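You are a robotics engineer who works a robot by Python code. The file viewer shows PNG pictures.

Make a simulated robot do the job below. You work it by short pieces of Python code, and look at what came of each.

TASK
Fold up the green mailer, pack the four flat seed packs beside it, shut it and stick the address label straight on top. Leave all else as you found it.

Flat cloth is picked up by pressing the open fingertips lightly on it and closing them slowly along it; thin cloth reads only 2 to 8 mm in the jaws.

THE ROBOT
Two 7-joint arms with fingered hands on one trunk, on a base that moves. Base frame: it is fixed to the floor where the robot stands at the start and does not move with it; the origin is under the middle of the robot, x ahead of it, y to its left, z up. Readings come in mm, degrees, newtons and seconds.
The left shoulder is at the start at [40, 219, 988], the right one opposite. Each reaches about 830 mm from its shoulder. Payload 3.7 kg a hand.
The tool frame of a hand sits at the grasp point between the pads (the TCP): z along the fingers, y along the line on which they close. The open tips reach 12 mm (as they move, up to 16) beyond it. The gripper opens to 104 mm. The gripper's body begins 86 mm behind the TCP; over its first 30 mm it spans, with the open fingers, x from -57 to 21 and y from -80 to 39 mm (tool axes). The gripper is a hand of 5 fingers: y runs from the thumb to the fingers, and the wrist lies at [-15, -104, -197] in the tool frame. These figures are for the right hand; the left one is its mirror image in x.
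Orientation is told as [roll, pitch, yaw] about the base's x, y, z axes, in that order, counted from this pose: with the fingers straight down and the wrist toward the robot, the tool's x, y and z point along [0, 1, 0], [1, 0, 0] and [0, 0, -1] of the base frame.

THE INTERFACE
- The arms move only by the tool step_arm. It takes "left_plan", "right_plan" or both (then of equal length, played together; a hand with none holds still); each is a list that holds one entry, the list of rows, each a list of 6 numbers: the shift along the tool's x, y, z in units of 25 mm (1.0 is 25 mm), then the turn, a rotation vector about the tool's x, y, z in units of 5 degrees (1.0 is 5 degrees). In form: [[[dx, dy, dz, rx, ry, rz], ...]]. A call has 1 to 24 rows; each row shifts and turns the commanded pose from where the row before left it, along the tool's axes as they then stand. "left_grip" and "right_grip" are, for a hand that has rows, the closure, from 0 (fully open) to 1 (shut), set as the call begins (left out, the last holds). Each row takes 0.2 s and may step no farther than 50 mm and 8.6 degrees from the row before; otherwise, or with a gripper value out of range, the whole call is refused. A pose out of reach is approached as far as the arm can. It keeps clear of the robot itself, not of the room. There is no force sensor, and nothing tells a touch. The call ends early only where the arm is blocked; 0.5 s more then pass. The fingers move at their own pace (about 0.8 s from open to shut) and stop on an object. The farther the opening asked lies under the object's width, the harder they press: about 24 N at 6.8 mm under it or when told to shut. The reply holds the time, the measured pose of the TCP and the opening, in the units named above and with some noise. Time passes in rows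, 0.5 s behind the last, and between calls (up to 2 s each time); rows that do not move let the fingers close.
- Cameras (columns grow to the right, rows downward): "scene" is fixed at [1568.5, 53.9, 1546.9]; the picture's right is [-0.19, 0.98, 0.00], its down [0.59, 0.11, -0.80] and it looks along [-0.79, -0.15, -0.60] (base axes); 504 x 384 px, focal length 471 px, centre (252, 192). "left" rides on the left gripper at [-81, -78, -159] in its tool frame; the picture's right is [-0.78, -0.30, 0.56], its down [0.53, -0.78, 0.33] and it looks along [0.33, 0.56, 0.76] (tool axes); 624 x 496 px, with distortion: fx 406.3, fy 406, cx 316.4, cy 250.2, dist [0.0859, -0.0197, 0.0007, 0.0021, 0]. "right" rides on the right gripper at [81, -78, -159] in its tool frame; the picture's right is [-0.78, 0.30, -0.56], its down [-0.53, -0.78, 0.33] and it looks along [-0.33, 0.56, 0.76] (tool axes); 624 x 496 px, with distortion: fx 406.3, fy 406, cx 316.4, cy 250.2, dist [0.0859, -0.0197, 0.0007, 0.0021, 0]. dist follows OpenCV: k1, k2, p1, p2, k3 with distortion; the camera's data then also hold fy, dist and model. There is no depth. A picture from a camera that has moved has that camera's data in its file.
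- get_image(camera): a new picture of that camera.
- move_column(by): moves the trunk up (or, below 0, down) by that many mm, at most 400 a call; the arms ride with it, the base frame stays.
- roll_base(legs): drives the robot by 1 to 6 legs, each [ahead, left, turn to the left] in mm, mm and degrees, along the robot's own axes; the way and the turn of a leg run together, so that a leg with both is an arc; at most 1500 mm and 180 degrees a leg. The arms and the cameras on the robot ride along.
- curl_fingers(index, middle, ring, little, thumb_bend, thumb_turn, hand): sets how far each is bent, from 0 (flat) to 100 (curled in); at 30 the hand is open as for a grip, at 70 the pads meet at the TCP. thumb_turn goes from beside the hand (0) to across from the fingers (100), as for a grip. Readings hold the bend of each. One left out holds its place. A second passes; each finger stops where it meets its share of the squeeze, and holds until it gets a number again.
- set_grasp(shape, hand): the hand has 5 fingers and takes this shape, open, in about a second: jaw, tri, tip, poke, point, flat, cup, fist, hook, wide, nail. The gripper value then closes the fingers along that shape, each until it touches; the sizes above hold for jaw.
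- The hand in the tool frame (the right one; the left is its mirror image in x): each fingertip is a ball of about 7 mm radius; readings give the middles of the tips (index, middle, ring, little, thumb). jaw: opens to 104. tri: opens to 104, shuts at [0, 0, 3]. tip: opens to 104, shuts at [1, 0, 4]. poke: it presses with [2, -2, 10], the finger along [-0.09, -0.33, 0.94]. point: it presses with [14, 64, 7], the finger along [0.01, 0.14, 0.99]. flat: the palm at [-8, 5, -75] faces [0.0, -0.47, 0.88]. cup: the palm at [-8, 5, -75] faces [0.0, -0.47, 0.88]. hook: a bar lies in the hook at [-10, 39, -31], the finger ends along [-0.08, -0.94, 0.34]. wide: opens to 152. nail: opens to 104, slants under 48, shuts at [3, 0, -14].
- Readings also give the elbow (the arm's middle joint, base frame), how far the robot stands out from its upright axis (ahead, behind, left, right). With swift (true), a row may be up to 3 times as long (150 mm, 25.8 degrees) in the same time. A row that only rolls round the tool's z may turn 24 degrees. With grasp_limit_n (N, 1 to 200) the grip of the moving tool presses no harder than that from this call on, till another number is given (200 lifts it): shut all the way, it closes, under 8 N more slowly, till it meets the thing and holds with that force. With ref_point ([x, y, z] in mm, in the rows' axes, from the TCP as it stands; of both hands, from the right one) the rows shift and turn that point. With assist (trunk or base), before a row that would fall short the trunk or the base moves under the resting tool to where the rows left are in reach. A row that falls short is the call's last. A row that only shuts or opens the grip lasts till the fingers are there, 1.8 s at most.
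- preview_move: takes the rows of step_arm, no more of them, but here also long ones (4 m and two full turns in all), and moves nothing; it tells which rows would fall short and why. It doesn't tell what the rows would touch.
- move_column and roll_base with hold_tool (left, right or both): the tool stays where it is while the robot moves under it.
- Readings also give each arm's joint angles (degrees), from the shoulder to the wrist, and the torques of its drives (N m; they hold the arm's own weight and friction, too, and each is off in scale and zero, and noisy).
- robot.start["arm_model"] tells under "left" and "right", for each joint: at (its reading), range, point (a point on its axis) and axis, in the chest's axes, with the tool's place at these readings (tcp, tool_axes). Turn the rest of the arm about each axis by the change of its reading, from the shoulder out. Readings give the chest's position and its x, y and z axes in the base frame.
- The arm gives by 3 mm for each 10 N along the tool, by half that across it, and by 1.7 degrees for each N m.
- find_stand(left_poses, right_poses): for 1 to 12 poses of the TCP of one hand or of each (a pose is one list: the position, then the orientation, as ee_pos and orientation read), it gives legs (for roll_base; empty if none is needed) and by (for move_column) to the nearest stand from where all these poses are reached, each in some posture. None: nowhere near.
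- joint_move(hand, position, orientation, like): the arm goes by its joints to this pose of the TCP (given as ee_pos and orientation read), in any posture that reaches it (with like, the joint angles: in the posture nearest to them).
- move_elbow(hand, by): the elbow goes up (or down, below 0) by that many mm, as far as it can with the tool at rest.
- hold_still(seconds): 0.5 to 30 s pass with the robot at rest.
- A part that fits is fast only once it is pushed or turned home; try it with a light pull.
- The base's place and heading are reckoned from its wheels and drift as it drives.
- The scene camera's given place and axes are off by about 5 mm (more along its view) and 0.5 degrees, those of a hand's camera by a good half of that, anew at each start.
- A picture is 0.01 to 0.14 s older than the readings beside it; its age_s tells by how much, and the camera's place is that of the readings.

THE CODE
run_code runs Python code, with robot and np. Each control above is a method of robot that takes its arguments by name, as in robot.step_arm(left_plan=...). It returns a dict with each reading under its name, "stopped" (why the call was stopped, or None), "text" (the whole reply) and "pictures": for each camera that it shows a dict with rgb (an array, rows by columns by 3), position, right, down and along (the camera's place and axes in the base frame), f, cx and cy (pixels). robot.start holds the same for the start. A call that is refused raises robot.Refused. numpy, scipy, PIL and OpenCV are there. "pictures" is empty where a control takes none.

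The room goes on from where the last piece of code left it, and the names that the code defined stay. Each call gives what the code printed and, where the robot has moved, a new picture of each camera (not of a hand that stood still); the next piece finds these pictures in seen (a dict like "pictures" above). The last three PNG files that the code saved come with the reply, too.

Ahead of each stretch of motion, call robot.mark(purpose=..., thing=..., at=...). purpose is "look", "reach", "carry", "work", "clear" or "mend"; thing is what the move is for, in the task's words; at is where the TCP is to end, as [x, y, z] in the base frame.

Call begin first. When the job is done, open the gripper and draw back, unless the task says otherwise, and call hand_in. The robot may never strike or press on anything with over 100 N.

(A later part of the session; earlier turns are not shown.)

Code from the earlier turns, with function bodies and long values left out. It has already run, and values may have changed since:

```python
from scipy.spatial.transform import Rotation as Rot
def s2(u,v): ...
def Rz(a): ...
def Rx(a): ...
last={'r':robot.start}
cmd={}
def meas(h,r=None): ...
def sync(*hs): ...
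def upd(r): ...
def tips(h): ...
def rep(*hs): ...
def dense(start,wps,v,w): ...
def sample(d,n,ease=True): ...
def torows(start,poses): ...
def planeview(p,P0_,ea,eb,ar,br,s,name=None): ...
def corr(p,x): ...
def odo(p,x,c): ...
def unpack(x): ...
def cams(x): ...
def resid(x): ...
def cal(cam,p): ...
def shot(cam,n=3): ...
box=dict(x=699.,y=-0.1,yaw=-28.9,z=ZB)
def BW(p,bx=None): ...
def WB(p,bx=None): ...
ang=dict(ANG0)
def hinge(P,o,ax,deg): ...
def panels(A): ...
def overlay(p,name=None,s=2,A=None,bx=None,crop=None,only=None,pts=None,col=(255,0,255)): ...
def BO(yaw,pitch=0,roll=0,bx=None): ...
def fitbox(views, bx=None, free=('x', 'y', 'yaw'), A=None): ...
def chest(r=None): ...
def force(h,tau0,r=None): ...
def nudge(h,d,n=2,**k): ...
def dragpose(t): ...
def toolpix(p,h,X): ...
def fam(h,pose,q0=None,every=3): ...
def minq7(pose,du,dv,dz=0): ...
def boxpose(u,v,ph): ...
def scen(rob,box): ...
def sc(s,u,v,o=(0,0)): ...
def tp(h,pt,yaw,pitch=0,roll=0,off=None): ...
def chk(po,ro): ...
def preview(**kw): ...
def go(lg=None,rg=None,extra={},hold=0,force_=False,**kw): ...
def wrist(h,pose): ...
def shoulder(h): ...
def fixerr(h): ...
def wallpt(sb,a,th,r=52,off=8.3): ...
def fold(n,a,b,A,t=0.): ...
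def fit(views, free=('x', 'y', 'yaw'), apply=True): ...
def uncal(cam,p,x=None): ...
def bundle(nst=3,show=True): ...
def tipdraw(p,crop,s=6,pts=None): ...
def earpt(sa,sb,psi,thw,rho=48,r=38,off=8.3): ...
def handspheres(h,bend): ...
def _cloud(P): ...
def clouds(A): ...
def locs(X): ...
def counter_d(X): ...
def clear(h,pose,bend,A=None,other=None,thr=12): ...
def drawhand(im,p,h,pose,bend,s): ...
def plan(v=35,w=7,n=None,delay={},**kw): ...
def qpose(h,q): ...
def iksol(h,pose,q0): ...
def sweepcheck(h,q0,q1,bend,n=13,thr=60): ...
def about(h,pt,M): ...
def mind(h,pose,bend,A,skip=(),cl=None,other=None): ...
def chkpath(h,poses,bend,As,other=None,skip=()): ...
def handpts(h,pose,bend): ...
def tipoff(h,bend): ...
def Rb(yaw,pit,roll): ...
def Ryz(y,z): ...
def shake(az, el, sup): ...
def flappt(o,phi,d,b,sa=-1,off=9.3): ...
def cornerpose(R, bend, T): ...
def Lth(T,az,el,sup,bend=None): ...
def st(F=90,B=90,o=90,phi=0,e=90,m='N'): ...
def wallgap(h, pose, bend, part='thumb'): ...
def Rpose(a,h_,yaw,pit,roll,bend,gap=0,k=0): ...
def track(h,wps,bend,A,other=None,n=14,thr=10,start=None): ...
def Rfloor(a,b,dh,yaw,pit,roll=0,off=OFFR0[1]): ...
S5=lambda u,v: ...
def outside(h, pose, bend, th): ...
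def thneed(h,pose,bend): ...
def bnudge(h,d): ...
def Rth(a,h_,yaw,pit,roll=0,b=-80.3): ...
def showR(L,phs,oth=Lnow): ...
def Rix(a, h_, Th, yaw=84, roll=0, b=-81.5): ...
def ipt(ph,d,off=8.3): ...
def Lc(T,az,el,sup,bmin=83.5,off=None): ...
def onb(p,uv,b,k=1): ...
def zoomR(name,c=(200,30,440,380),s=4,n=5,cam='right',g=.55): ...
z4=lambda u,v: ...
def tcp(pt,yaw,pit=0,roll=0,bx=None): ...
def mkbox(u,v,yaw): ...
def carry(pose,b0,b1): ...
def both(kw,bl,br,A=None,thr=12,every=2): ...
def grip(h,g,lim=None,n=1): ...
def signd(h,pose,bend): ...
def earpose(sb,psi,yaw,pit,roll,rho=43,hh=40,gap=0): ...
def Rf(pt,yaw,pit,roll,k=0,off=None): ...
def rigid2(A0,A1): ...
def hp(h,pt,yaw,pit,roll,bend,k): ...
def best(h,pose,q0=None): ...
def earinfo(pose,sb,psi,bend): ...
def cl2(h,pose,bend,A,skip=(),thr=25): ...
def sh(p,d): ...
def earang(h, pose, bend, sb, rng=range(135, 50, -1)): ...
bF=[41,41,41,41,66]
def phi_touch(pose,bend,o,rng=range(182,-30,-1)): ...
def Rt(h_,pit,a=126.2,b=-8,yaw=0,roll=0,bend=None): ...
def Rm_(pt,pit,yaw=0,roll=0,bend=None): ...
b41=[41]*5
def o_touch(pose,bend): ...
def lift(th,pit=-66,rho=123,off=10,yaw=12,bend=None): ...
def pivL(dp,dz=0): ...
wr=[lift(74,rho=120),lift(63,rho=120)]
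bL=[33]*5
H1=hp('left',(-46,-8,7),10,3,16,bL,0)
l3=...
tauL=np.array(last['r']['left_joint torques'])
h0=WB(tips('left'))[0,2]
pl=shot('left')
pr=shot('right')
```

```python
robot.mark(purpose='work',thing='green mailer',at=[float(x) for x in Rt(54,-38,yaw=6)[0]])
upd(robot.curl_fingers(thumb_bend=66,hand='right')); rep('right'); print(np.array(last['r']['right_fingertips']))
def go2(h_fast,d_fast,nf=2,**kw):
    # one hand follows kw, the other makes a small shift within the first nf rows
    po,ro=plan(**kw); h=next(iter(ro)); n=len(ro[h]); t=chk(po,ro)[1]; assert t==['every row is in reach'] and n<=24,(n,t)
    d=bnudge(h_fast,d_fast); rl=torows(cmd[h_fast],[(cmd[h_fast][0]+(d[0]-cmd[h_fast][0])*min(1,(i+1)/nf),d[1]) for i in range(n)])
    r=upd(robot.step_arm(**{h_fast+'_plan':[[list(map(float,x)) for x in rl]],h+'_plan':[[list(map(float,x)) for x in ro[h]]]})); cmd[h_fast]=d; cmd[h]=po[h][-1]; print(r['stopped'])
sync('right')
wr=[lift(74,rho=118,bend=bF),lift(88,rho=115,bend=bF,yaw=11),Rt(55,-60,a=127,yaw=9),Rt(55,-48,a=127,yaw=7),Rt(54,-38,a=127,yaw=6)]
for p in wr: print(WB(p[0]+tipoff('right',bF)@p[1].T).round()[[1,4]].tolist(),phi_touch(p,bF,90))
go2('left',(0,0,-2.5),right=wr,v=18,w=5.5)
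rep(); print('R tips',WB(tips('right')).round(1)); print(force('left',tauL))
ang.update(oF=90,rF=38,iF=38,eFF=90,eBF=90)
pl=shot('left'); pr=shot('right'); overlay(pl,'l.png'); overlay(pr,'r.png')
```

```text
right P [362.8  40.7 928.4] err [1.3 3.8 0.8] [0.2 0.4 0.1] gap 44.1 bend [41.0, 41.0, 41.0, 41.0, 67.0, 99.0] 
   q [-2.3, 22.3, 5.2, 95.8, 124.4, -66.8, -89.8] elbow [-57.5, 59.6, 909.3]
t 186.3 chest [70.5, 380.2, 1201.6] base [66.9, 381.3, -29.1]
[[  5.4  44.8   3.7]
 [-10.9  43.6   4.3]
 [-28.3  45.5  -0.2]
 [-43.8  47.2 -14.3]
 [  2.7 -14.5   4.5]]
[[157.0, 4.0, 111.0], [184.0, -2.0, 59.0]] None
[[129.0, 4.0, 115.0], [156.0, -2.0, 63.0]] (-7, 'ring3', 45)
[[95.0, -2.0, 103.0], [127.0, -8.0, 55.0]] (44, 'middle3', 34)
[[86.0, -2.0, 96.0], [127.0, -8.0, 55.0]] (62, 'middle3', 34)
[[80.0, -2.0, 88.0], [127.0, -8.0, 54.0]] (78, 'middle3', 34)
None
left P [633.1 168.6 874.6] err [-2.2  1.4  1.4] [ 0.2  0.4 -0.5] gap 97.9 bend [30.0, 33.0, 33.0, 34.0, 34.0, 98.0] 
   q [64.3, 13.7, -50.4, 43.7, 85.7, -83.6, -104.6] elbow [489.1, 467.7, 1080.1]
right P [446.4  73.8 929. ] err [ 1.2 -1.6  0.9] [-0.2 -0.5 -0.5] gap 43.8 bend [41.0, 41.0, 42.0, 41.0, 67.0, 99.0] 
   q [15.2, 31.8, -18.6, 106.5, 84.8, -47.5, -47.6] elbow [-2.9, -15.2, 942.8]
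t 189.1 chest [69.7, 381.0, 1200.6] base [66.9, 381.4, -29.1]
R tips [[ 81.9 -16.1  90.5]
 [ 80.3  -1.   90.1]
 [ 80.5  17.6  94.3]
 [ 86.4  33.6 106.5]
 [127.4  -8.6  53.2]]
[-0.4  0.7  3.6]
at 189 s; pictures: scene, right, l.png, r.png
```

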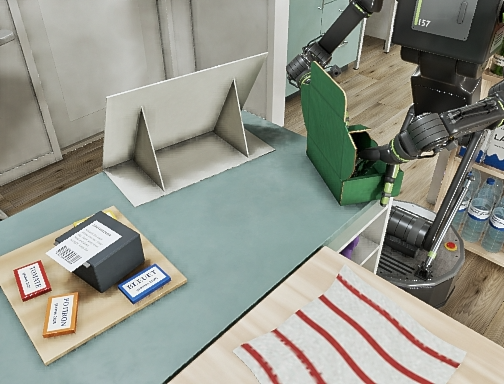

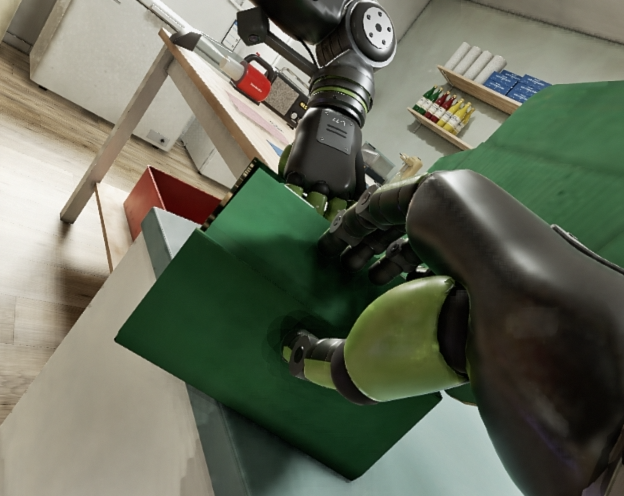

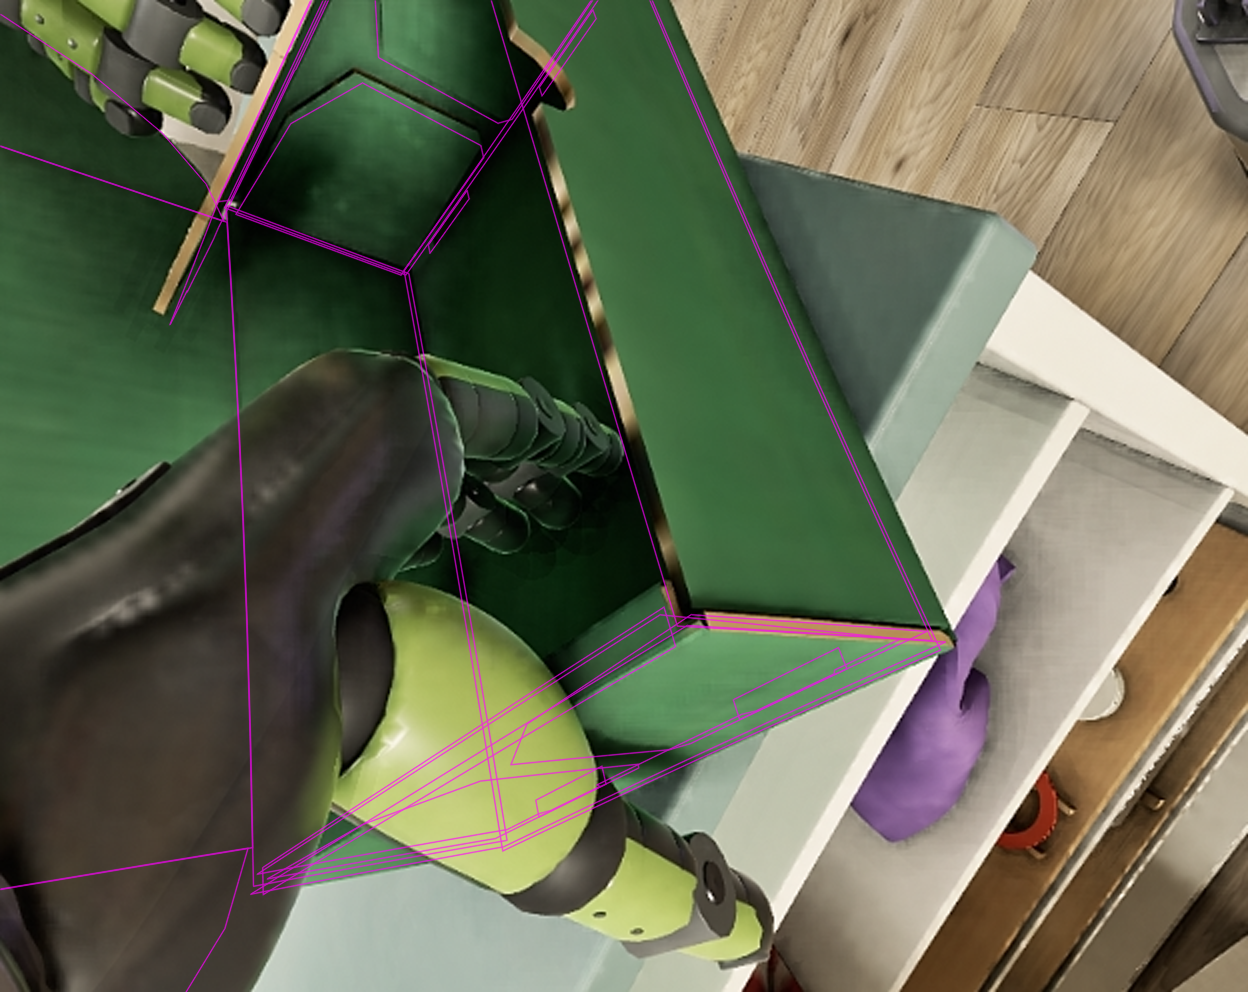

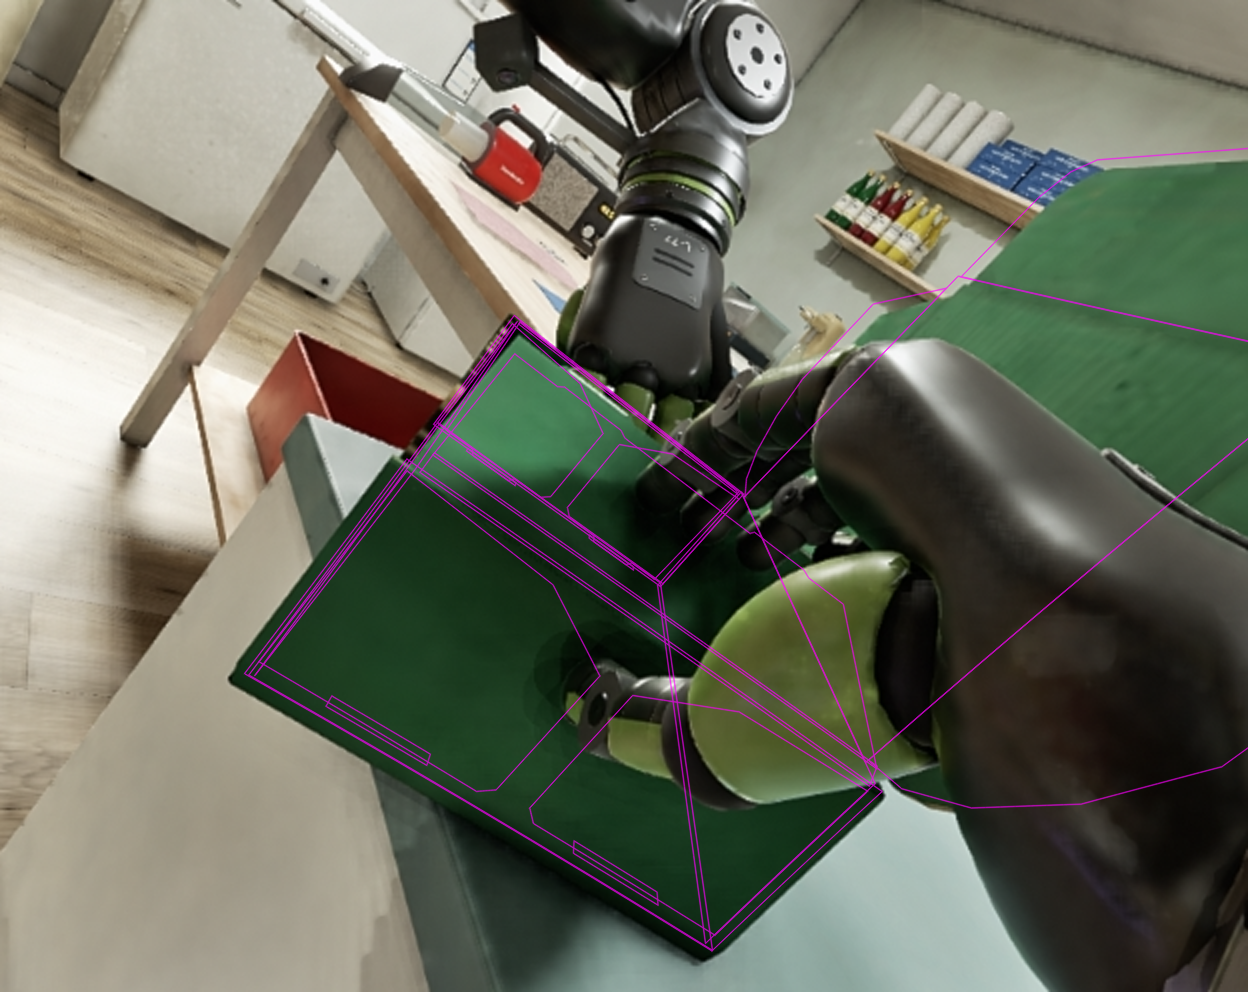

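```python
wr=[Rt(52,-22,a=127.5,yaw=4),Rt(46,-9,a=127.5,yaw=2),Rt(37,-2,a=127.5,yaw=0),Rt(29,0,a=127.5,yaw=0)]
for p in wr: print(phi_touch(p,bF,90))
robot.mark(purpose='work',thing='green mailer',at=[float(x) for x in wr[-1][0]])
go(right=wr,v=14,w=5.5)
rep(); print('R tips',WB(tips('right')).round(1)); print(force('left',tauL))
ang.update(rF=72,iF=72)
pl=shot('left'); pr=shot('right'); overlay(pl,'l.png'); overlay(pr,'r.png')
```

```text
(103, 'index3', 35)
(125, 'index3', 42)
(139, 'index3', 50)
(145, 'index3', 57)
left P [635.  168.8 877. ] err [-0.3  1.6  3.8] [-0.4  0.6 -0.1] gap 93.9 bend [33.0, 33.0, 33.0, 34.0, 34.0, 98.0] 
   q [64.1, 13.8, -50.2, 44.1, 86.0, -83.5, -104.3] elbow [489.0, 466.7, 1077.3]
right P [450.3  75.4 898.4] err [ 0.6 -1.2  2.5] [-0.  -0.2 -0.2] gap 44.7 bend [41.0, 41.0, 42.0, 41.0, 67.0, 99.0] 
   q [38.0, 27.8, -38.0, 103.8, 53.4, -77.7, -9.1] elbow [93.6, -42.6, 987.1]
t 191.5 chest [70.2, 381.2, 1200.6] base [66.9, 381.3, -29.1]
R tips [[ 69.6 -11.9  31.5]
 [ 70.5   4.1  31.3]
 [ 69.   21.8  35.5]
 [ 67.4  37.3  49.6]
 [128.9  -9.4  30.5]]
[-1.8 -0.4  5.1]
at 191 s; pictures: scene, right, l.png, r.png
```

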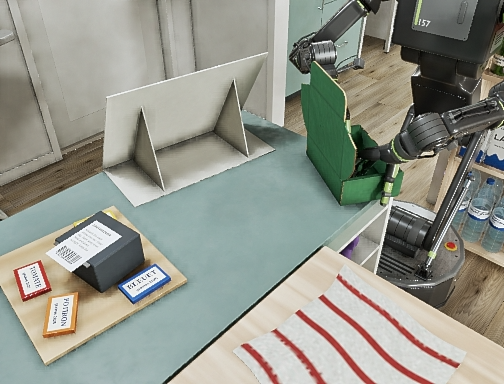

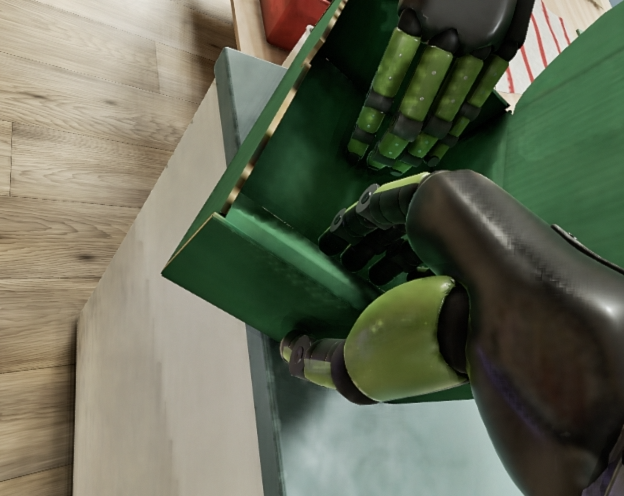

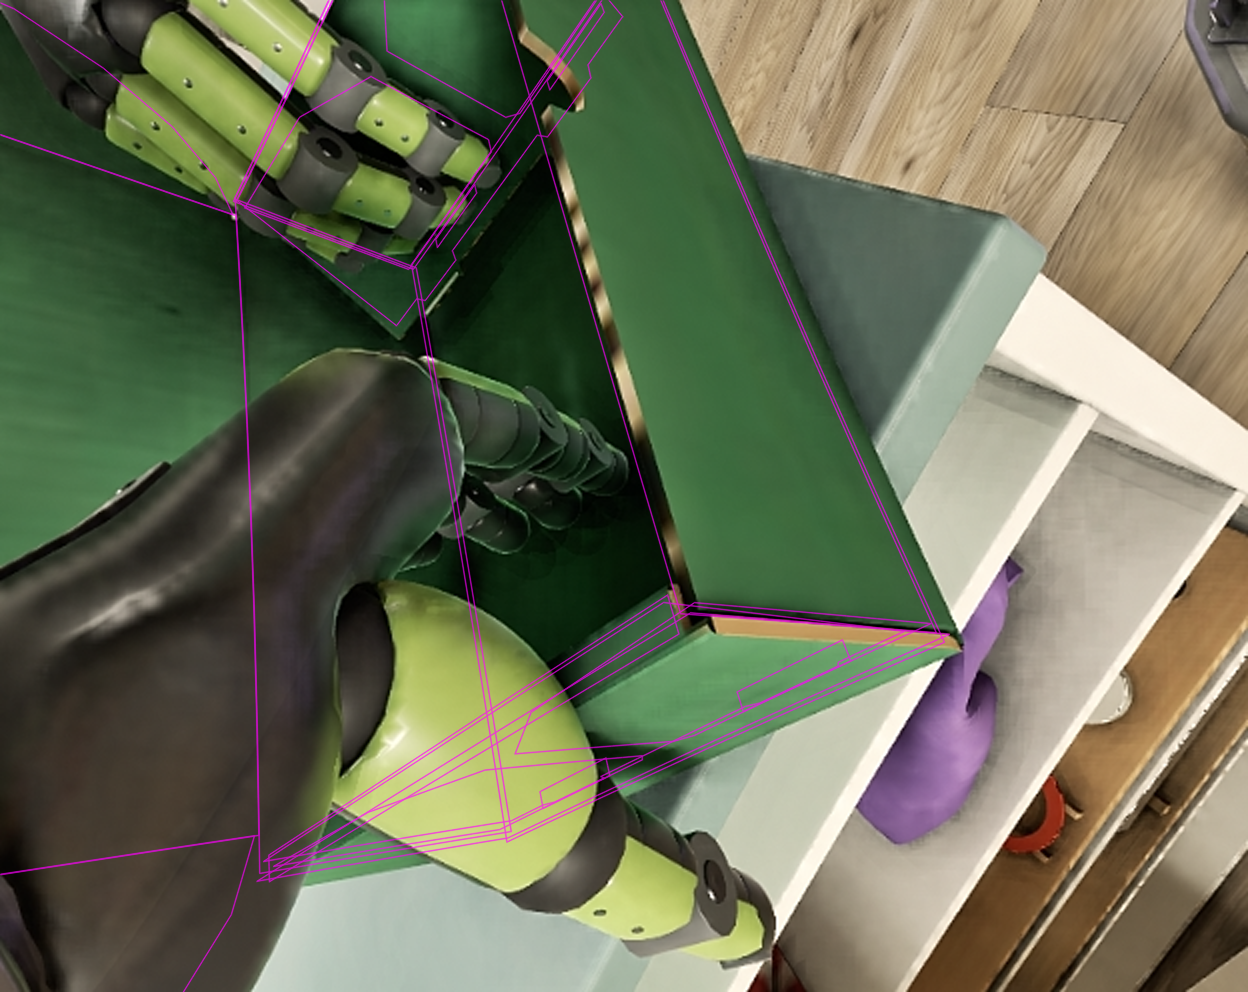

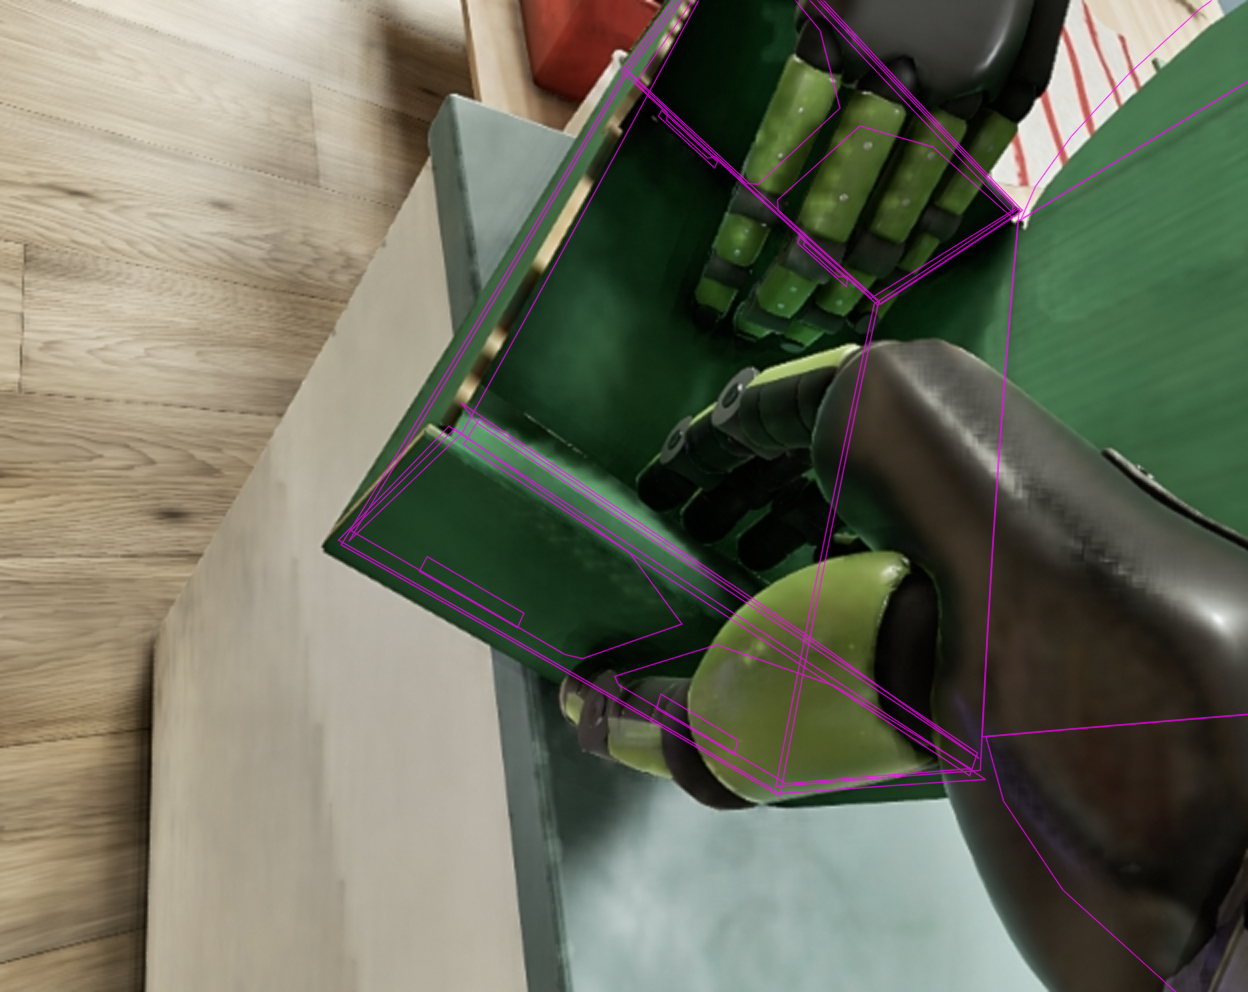

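```python
tauR=np.array(last['r']['right_joint torques'])
robot.mark(purpose='work',thing='green mailer',at=[float(x) for x in cmd['right'][0]])
r=upd(robot.curl_fingers(index=72,middle=72,ring=72,little=72,hand='right'))
print([l for l in r['text'].split('\n') if not l.startswith(('left_','right_','chest','trunk','stands','robot x'))])
rep(); print('R tips',WB(tips('right')).round(1),force('right',tauR))
ang.update(rF=90,iF=90)
pl=shot('left'); pr=shot('right'); overlay(pl,'l.png'); overlay(pr,'r.png')
g=robot.get_image(camera='right'); print({k:v for k,v in g.items() if k not in('pictures','text')})
```

```text
['time_s: 192.7']
left P [634.1 166.5 876.3] err [-1.2 -0.7  3.1] [-0.4  0.7 -0.1] gap 93.9 bend [33.0, 33.0, 33.0, 34.0, 35.0, 98.0] 
   q [64.1, 13.8, -50.2, 44.3, 86.0, -83.4, -104.1] elbow [489.9, 469.3, 1075.8]
right P [451.9  76.3 895.3] err [ 2.2 -0.3 -0.6] [0.2 0.1 0. ] gap 28.9 bend [53.0, 53.0, 61.0, 60.0, 66.0, 100.0] 
   q [38.0, 27.7, -38.2, 103.6, 53.4, -77.7, -9.4] elbow [93.6, -42.6, 987.1]
t 192.7 chest [71.8, 379.9, 1200.4] base [66.9, 381.3, -29.1]
R tips [[ 83.8 -12.4  27.5]
 [ 83.2   4.1  28.5]
 [ 93.5  22.7  31.6]
 [ 94.7  40.6  39.9]
 [126.3 -10.9  28. ]] [ 1.6  1.2 -2.4]
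{'stopped': None, 'taken': ''}
at 193 s; pictures: scene, right, l.png, r.png
```

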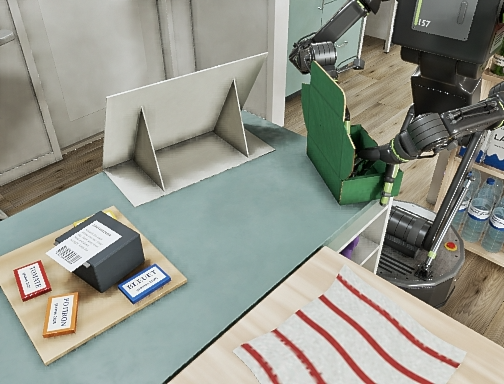

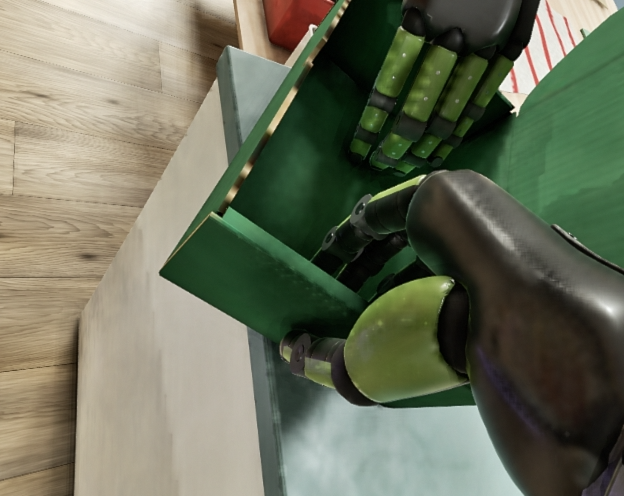

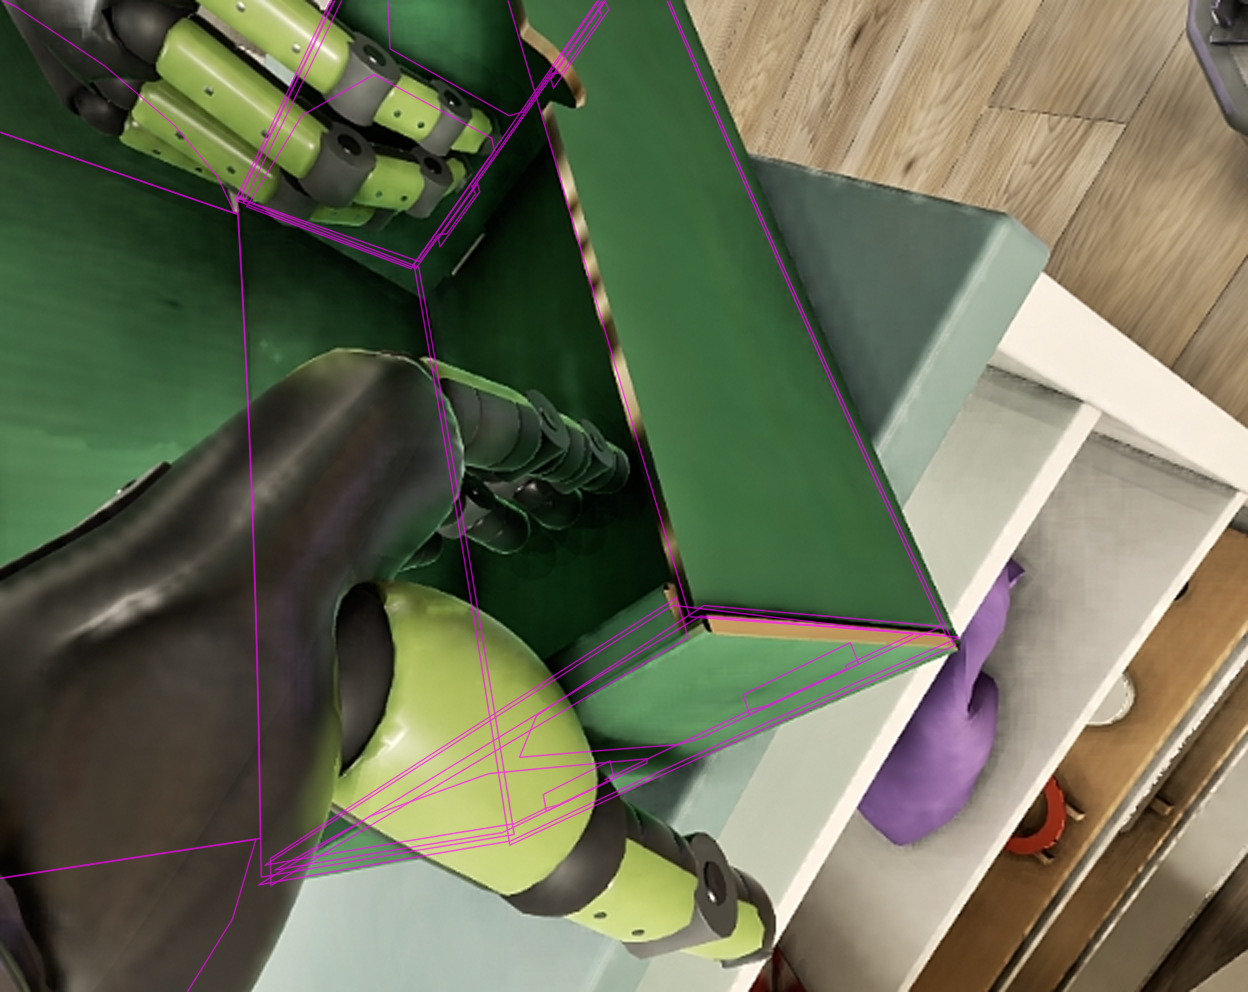

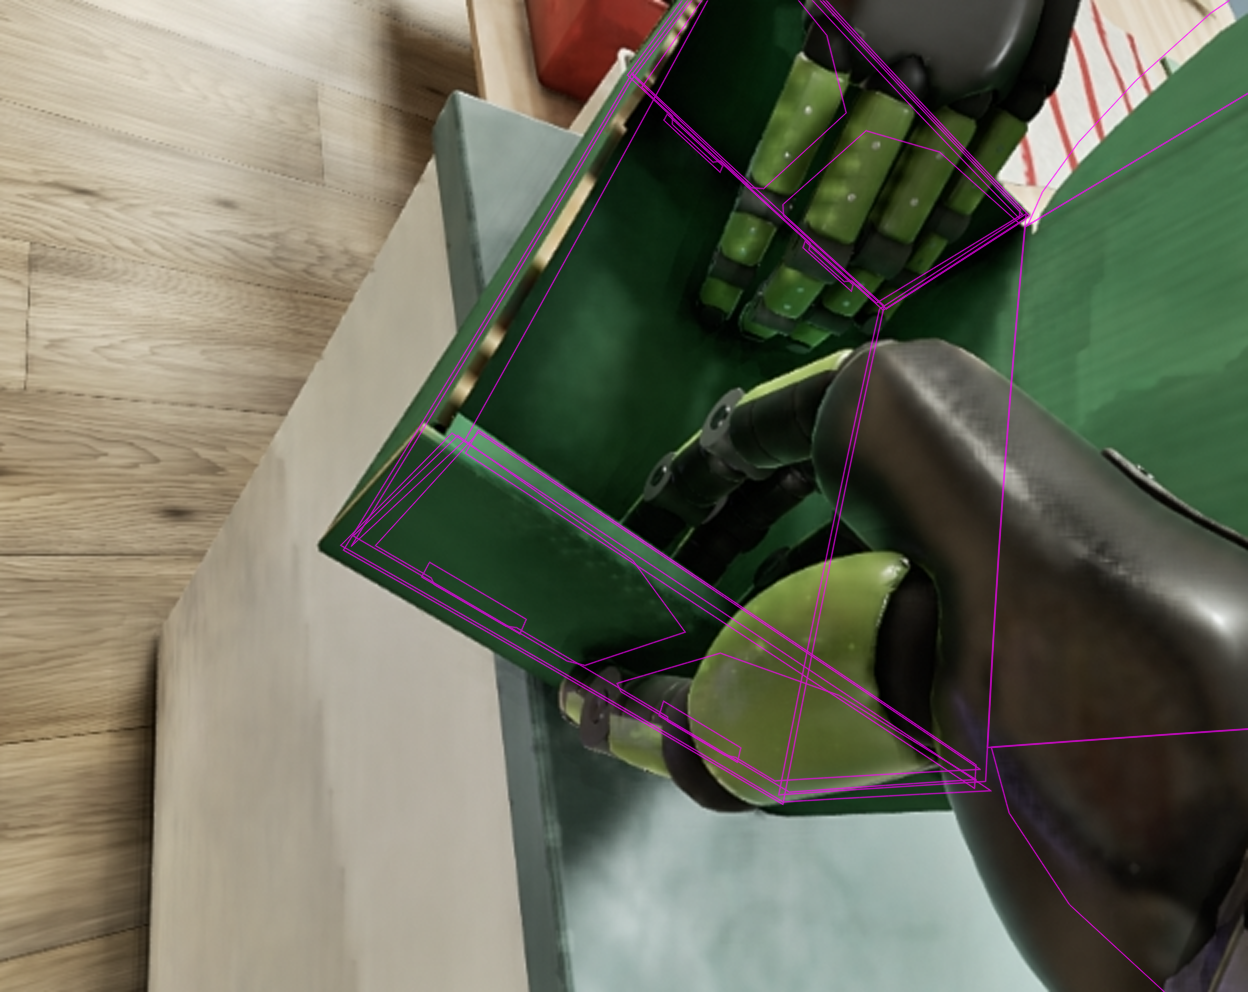

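```python
def pivot(h,Tc,dp,d=(0,0,0)):
    ax=Rz(box['yaw'])@np.array([0,1.,0]); M=Rot.from_rotvec(ax*np.radians(dp)).as_matrix()
    return (Tc+M@(cmd[h][0]-Tc)+Rz(box['yaw'])@np.array(d,float),M@cmd[h][1])
P=pivot('right',tips('right')[4],+6)   # about +b: the fingers (on the -a side) rise
print(WB(P[0]),WB(cmd['right'][0]))
robot.mark(purpose='work',thing='green mailer',at=[float(x) for x in P[0]])
go(right=[P],n=4,rg=1.0,hold=1)
rep(); print('R tips',WB(tips('right')).round(1),force('right',tauR))
pl=shot('left'); pr=shot('right'); overlay(pl,'l.png'); overlay(pr,'r.png')
```

```text
[115.   -8.   33.8] [114.5  -8.   32.6]
left P [633.9 165.4 876.8] err [-1.4 -1.8  3.6] [-0.5  0.8 -0.1] gap 93.8 bend [34.0, 33.0, 33.0, 34.0, 35.0, 98.0] 
   q [64.1, 13.8, -50.1, 44.3, 86.1, -83.3, -104.1] elbow [489.9, 469.3, 1075.8]
right P [451.   74.3 896.4] err [ 1.8 -2.1 -0.7] [ 0.2 -0.1  0. ] gap 16.1 bend [63.0, 63.0, 65.0, 68.0, 64.0, 100.0] 
   q [33.9, 29.8, -35.4, 105.8, 54.9, -71.5, -11.8] elbow [74.8, -43.8, 976.3]
t 195.0 chest [70.3, 379.6, 1201.8] base [66.9, 381.3, -29.1]
R tips [[ 97.9 -11.4  30.2]
 [ 97.8   4.3  31.4]
 [ 97.7  20.8  36.2]
 [103.4  36.7  46.2]
 [128.4  -6.3  29.6]] [-0.7  1.3 -4.6]
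at 195 s; pictures: scene, right, l.png, r.png
```

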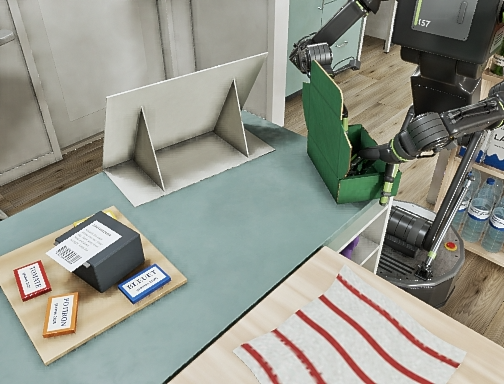

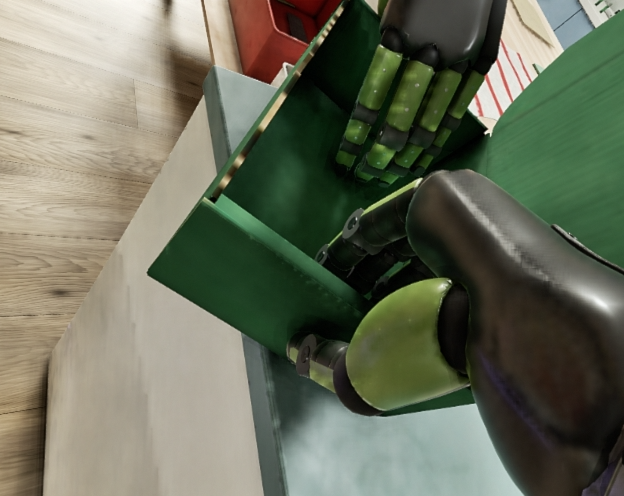

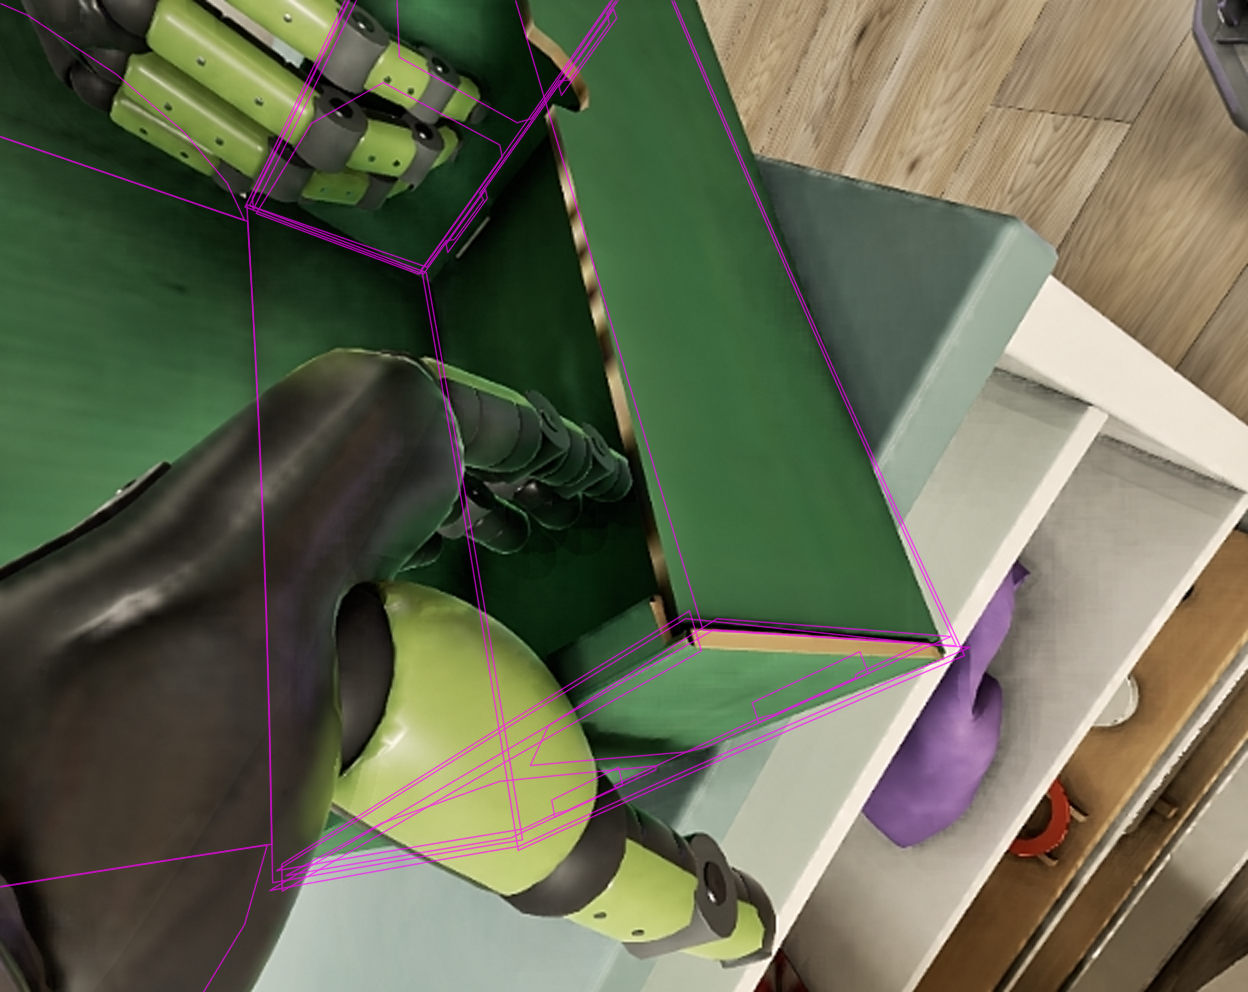

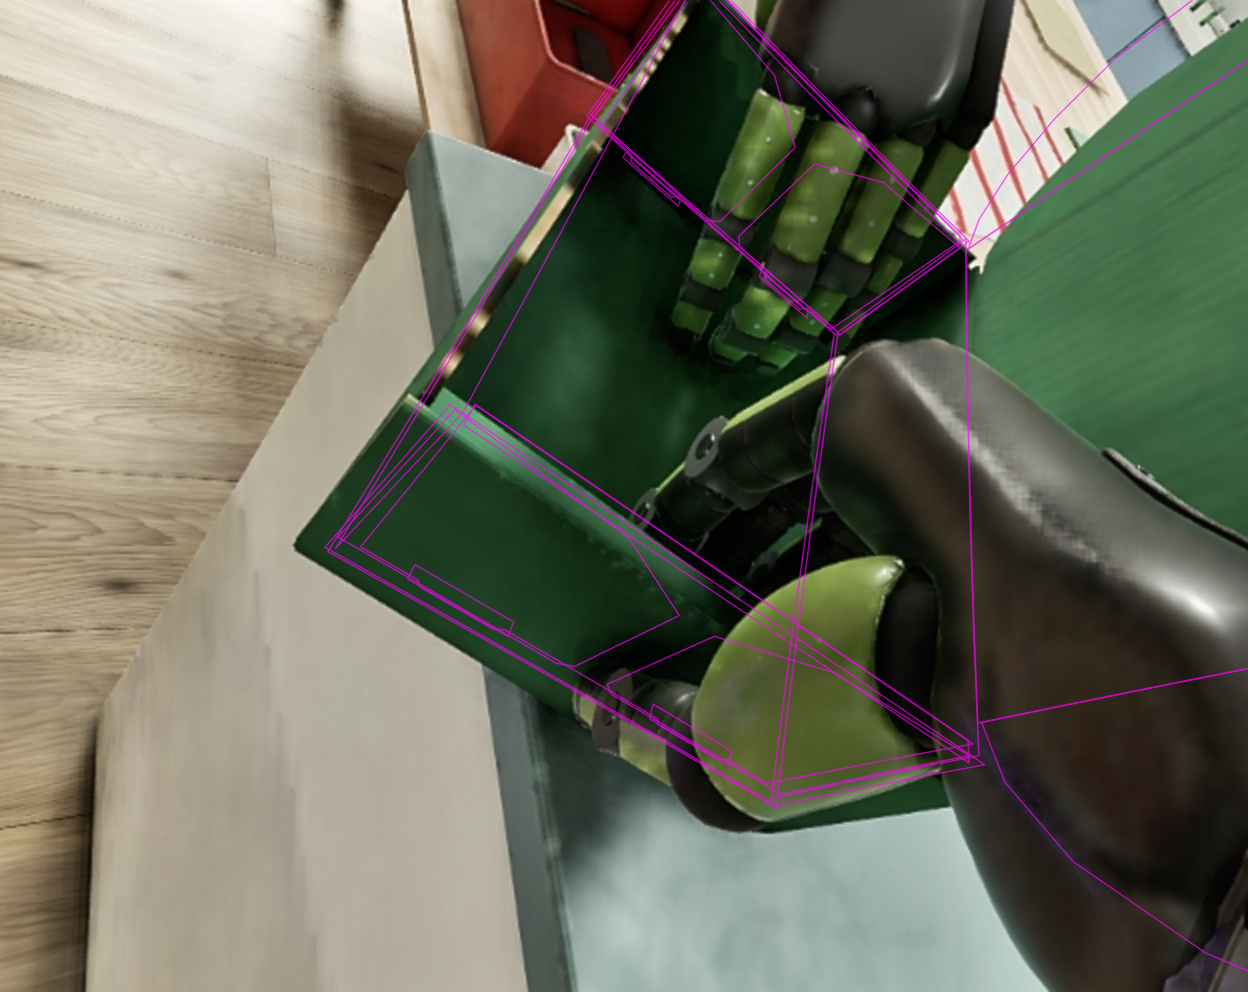

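```python
zoomR('l.png',c=(110,0,310,180),s=6,n=8,cam='left',g=0.5)
zoomR('r.png',c=(130,150,420,420),s=4,n=6,cam='right',g=0.55)
```

```text
at 195 s; pictures: l.png, r.png
```

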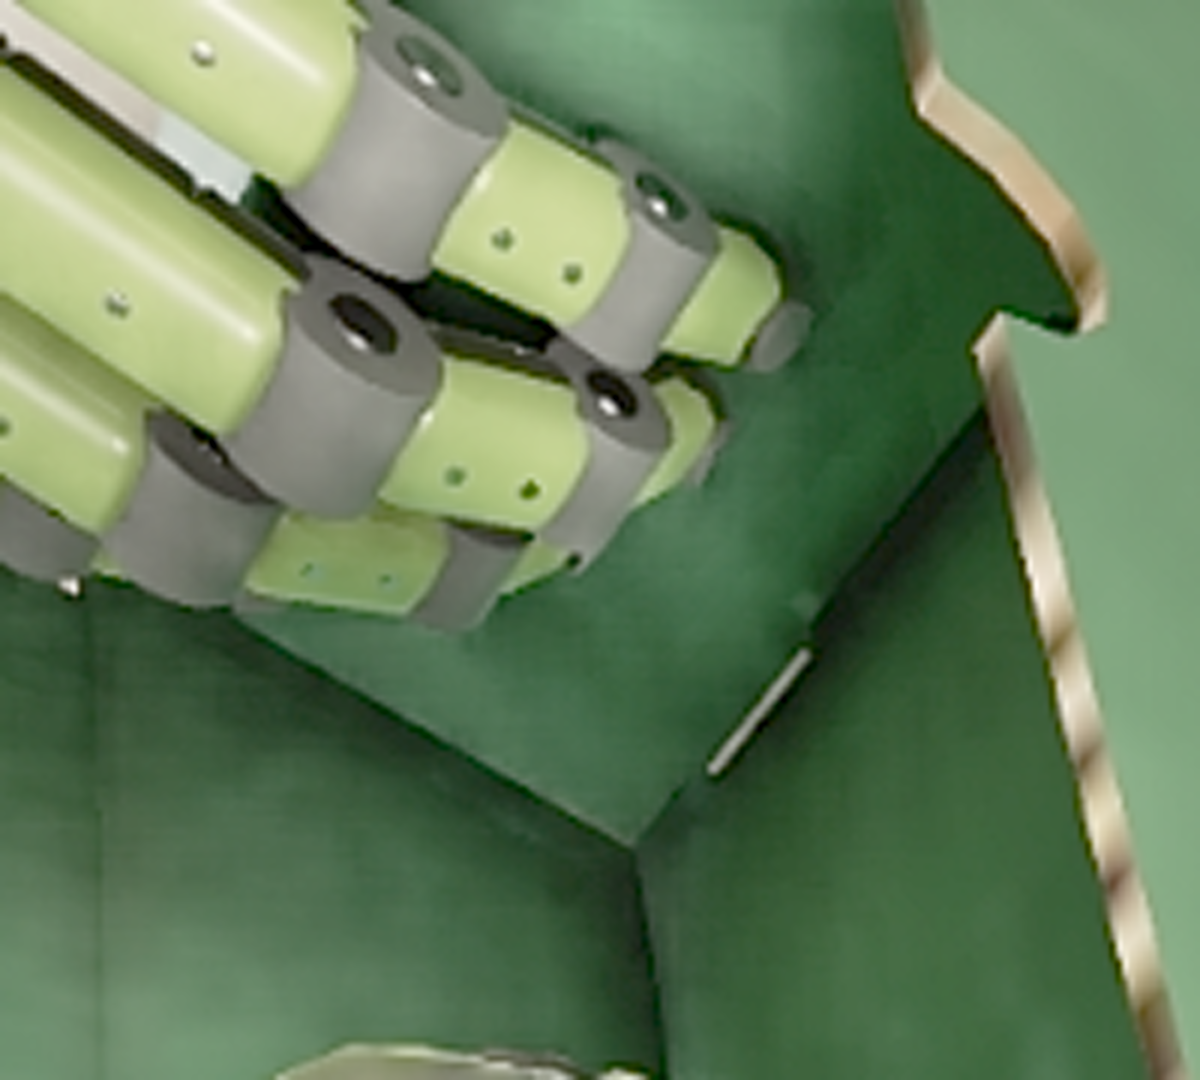

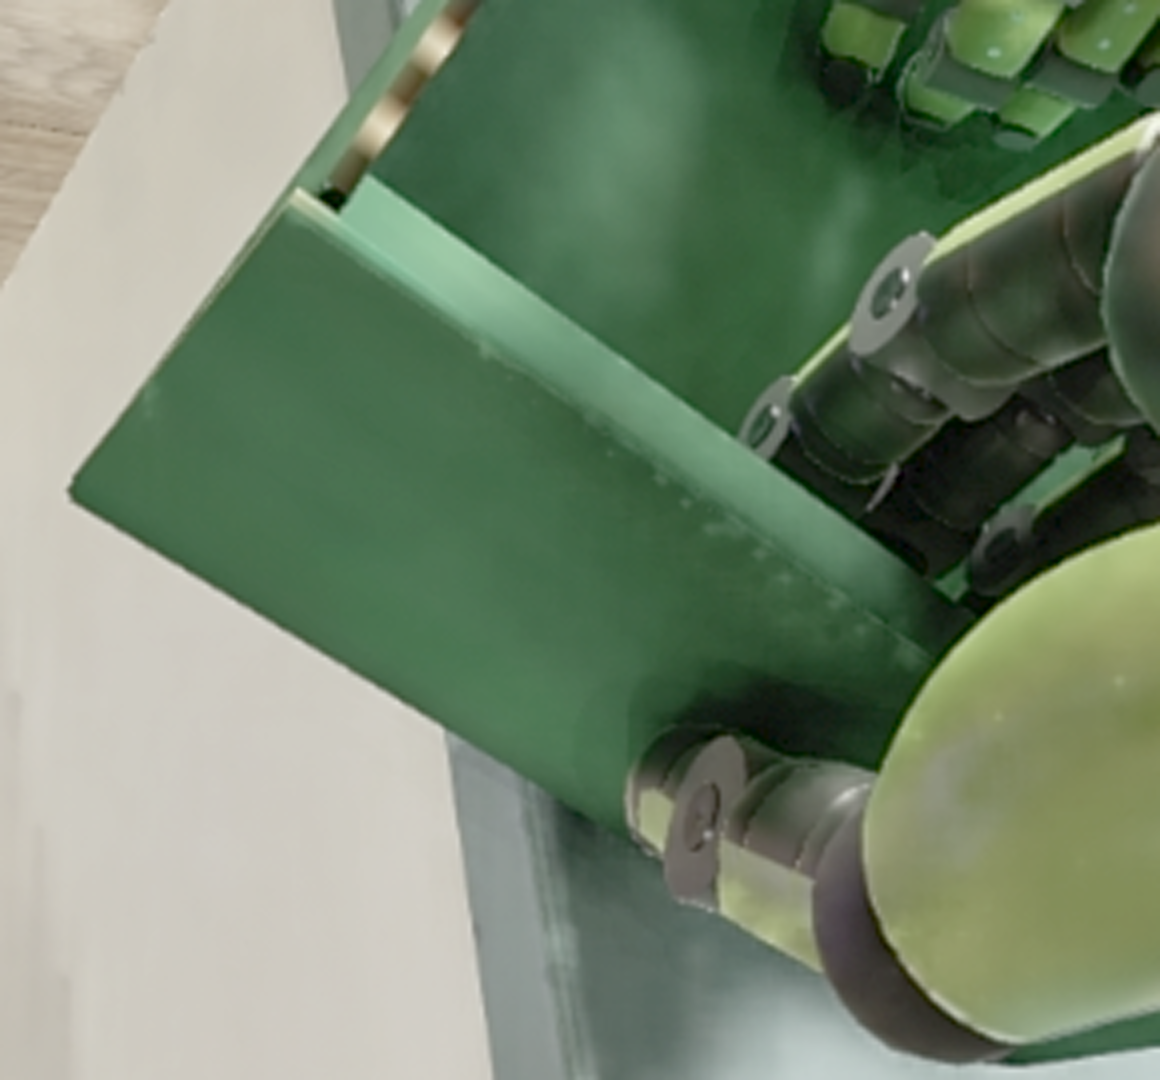

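```python
T=tips('right'); Tc=(T[4]+T[:2].mean(0))/2
P=pivot('right',Tc,+10,(0,0,0.5))
print(clear('right',P,[63]*5,{**ang,'iF':76},thr=8))
robot.mark(purpose='work',thing='green mailer',at=[float(x) for x in P[0]])
go(right=[P],n=5,hold=1)
rep(); print('R tips',WB(tips('right')).round(1),force('right',tauR))
zoomR('l.png',c=(110,0,310,180),s=6,n=8,cam='left',g=0.5)
pr=shot('right'); overlay(pr,'r.png')
```

```text
['little3~oF 5', 'little2~rF 2', 'index3~iF -6', 'index3~eFF 5', 'little3~eBF 3']
left P [634.3 165.7 877.8] err [-1.  -1.5  4.6] [-0.6  0.8 -0. ] gap 92.1 bend [36.0, 33.0, 33.0, 34.0, 36.0, 98.0] 
   q [64.2, 13.8, -50.0, 44.0, 86.2, -83.4, -104.3] elbow [492.7, 465.0, 1079.0]
right P [448.9  72.7 896.1] err [ 0.3 -3.4 -1.1] [-0.   0.2  0.2] gap 10.8 bend [69.0, 69.0, 67.0, 67.0, 66.0, 100.0] 
   q [26.9, 32.4, -31.1, 108.0, 58.6, -60.6, -17.7] elbow [39.9, -34.9, 962.6]
t 196.7 chest [70.0, 379.6, 1201.8] base [66.9, 381.3, -29.1]
R tips [[106.8 -11.7  32.3]
 [105.9   5.6  33.4]
 [105.6  21.8  36.6]
 [108.3  39.5  48.3]
 [125.3  -4.5  29.4]] [-2.4  0.7 -6.2]
at 197 s; pictures: scene, right, l.png, r.png
```

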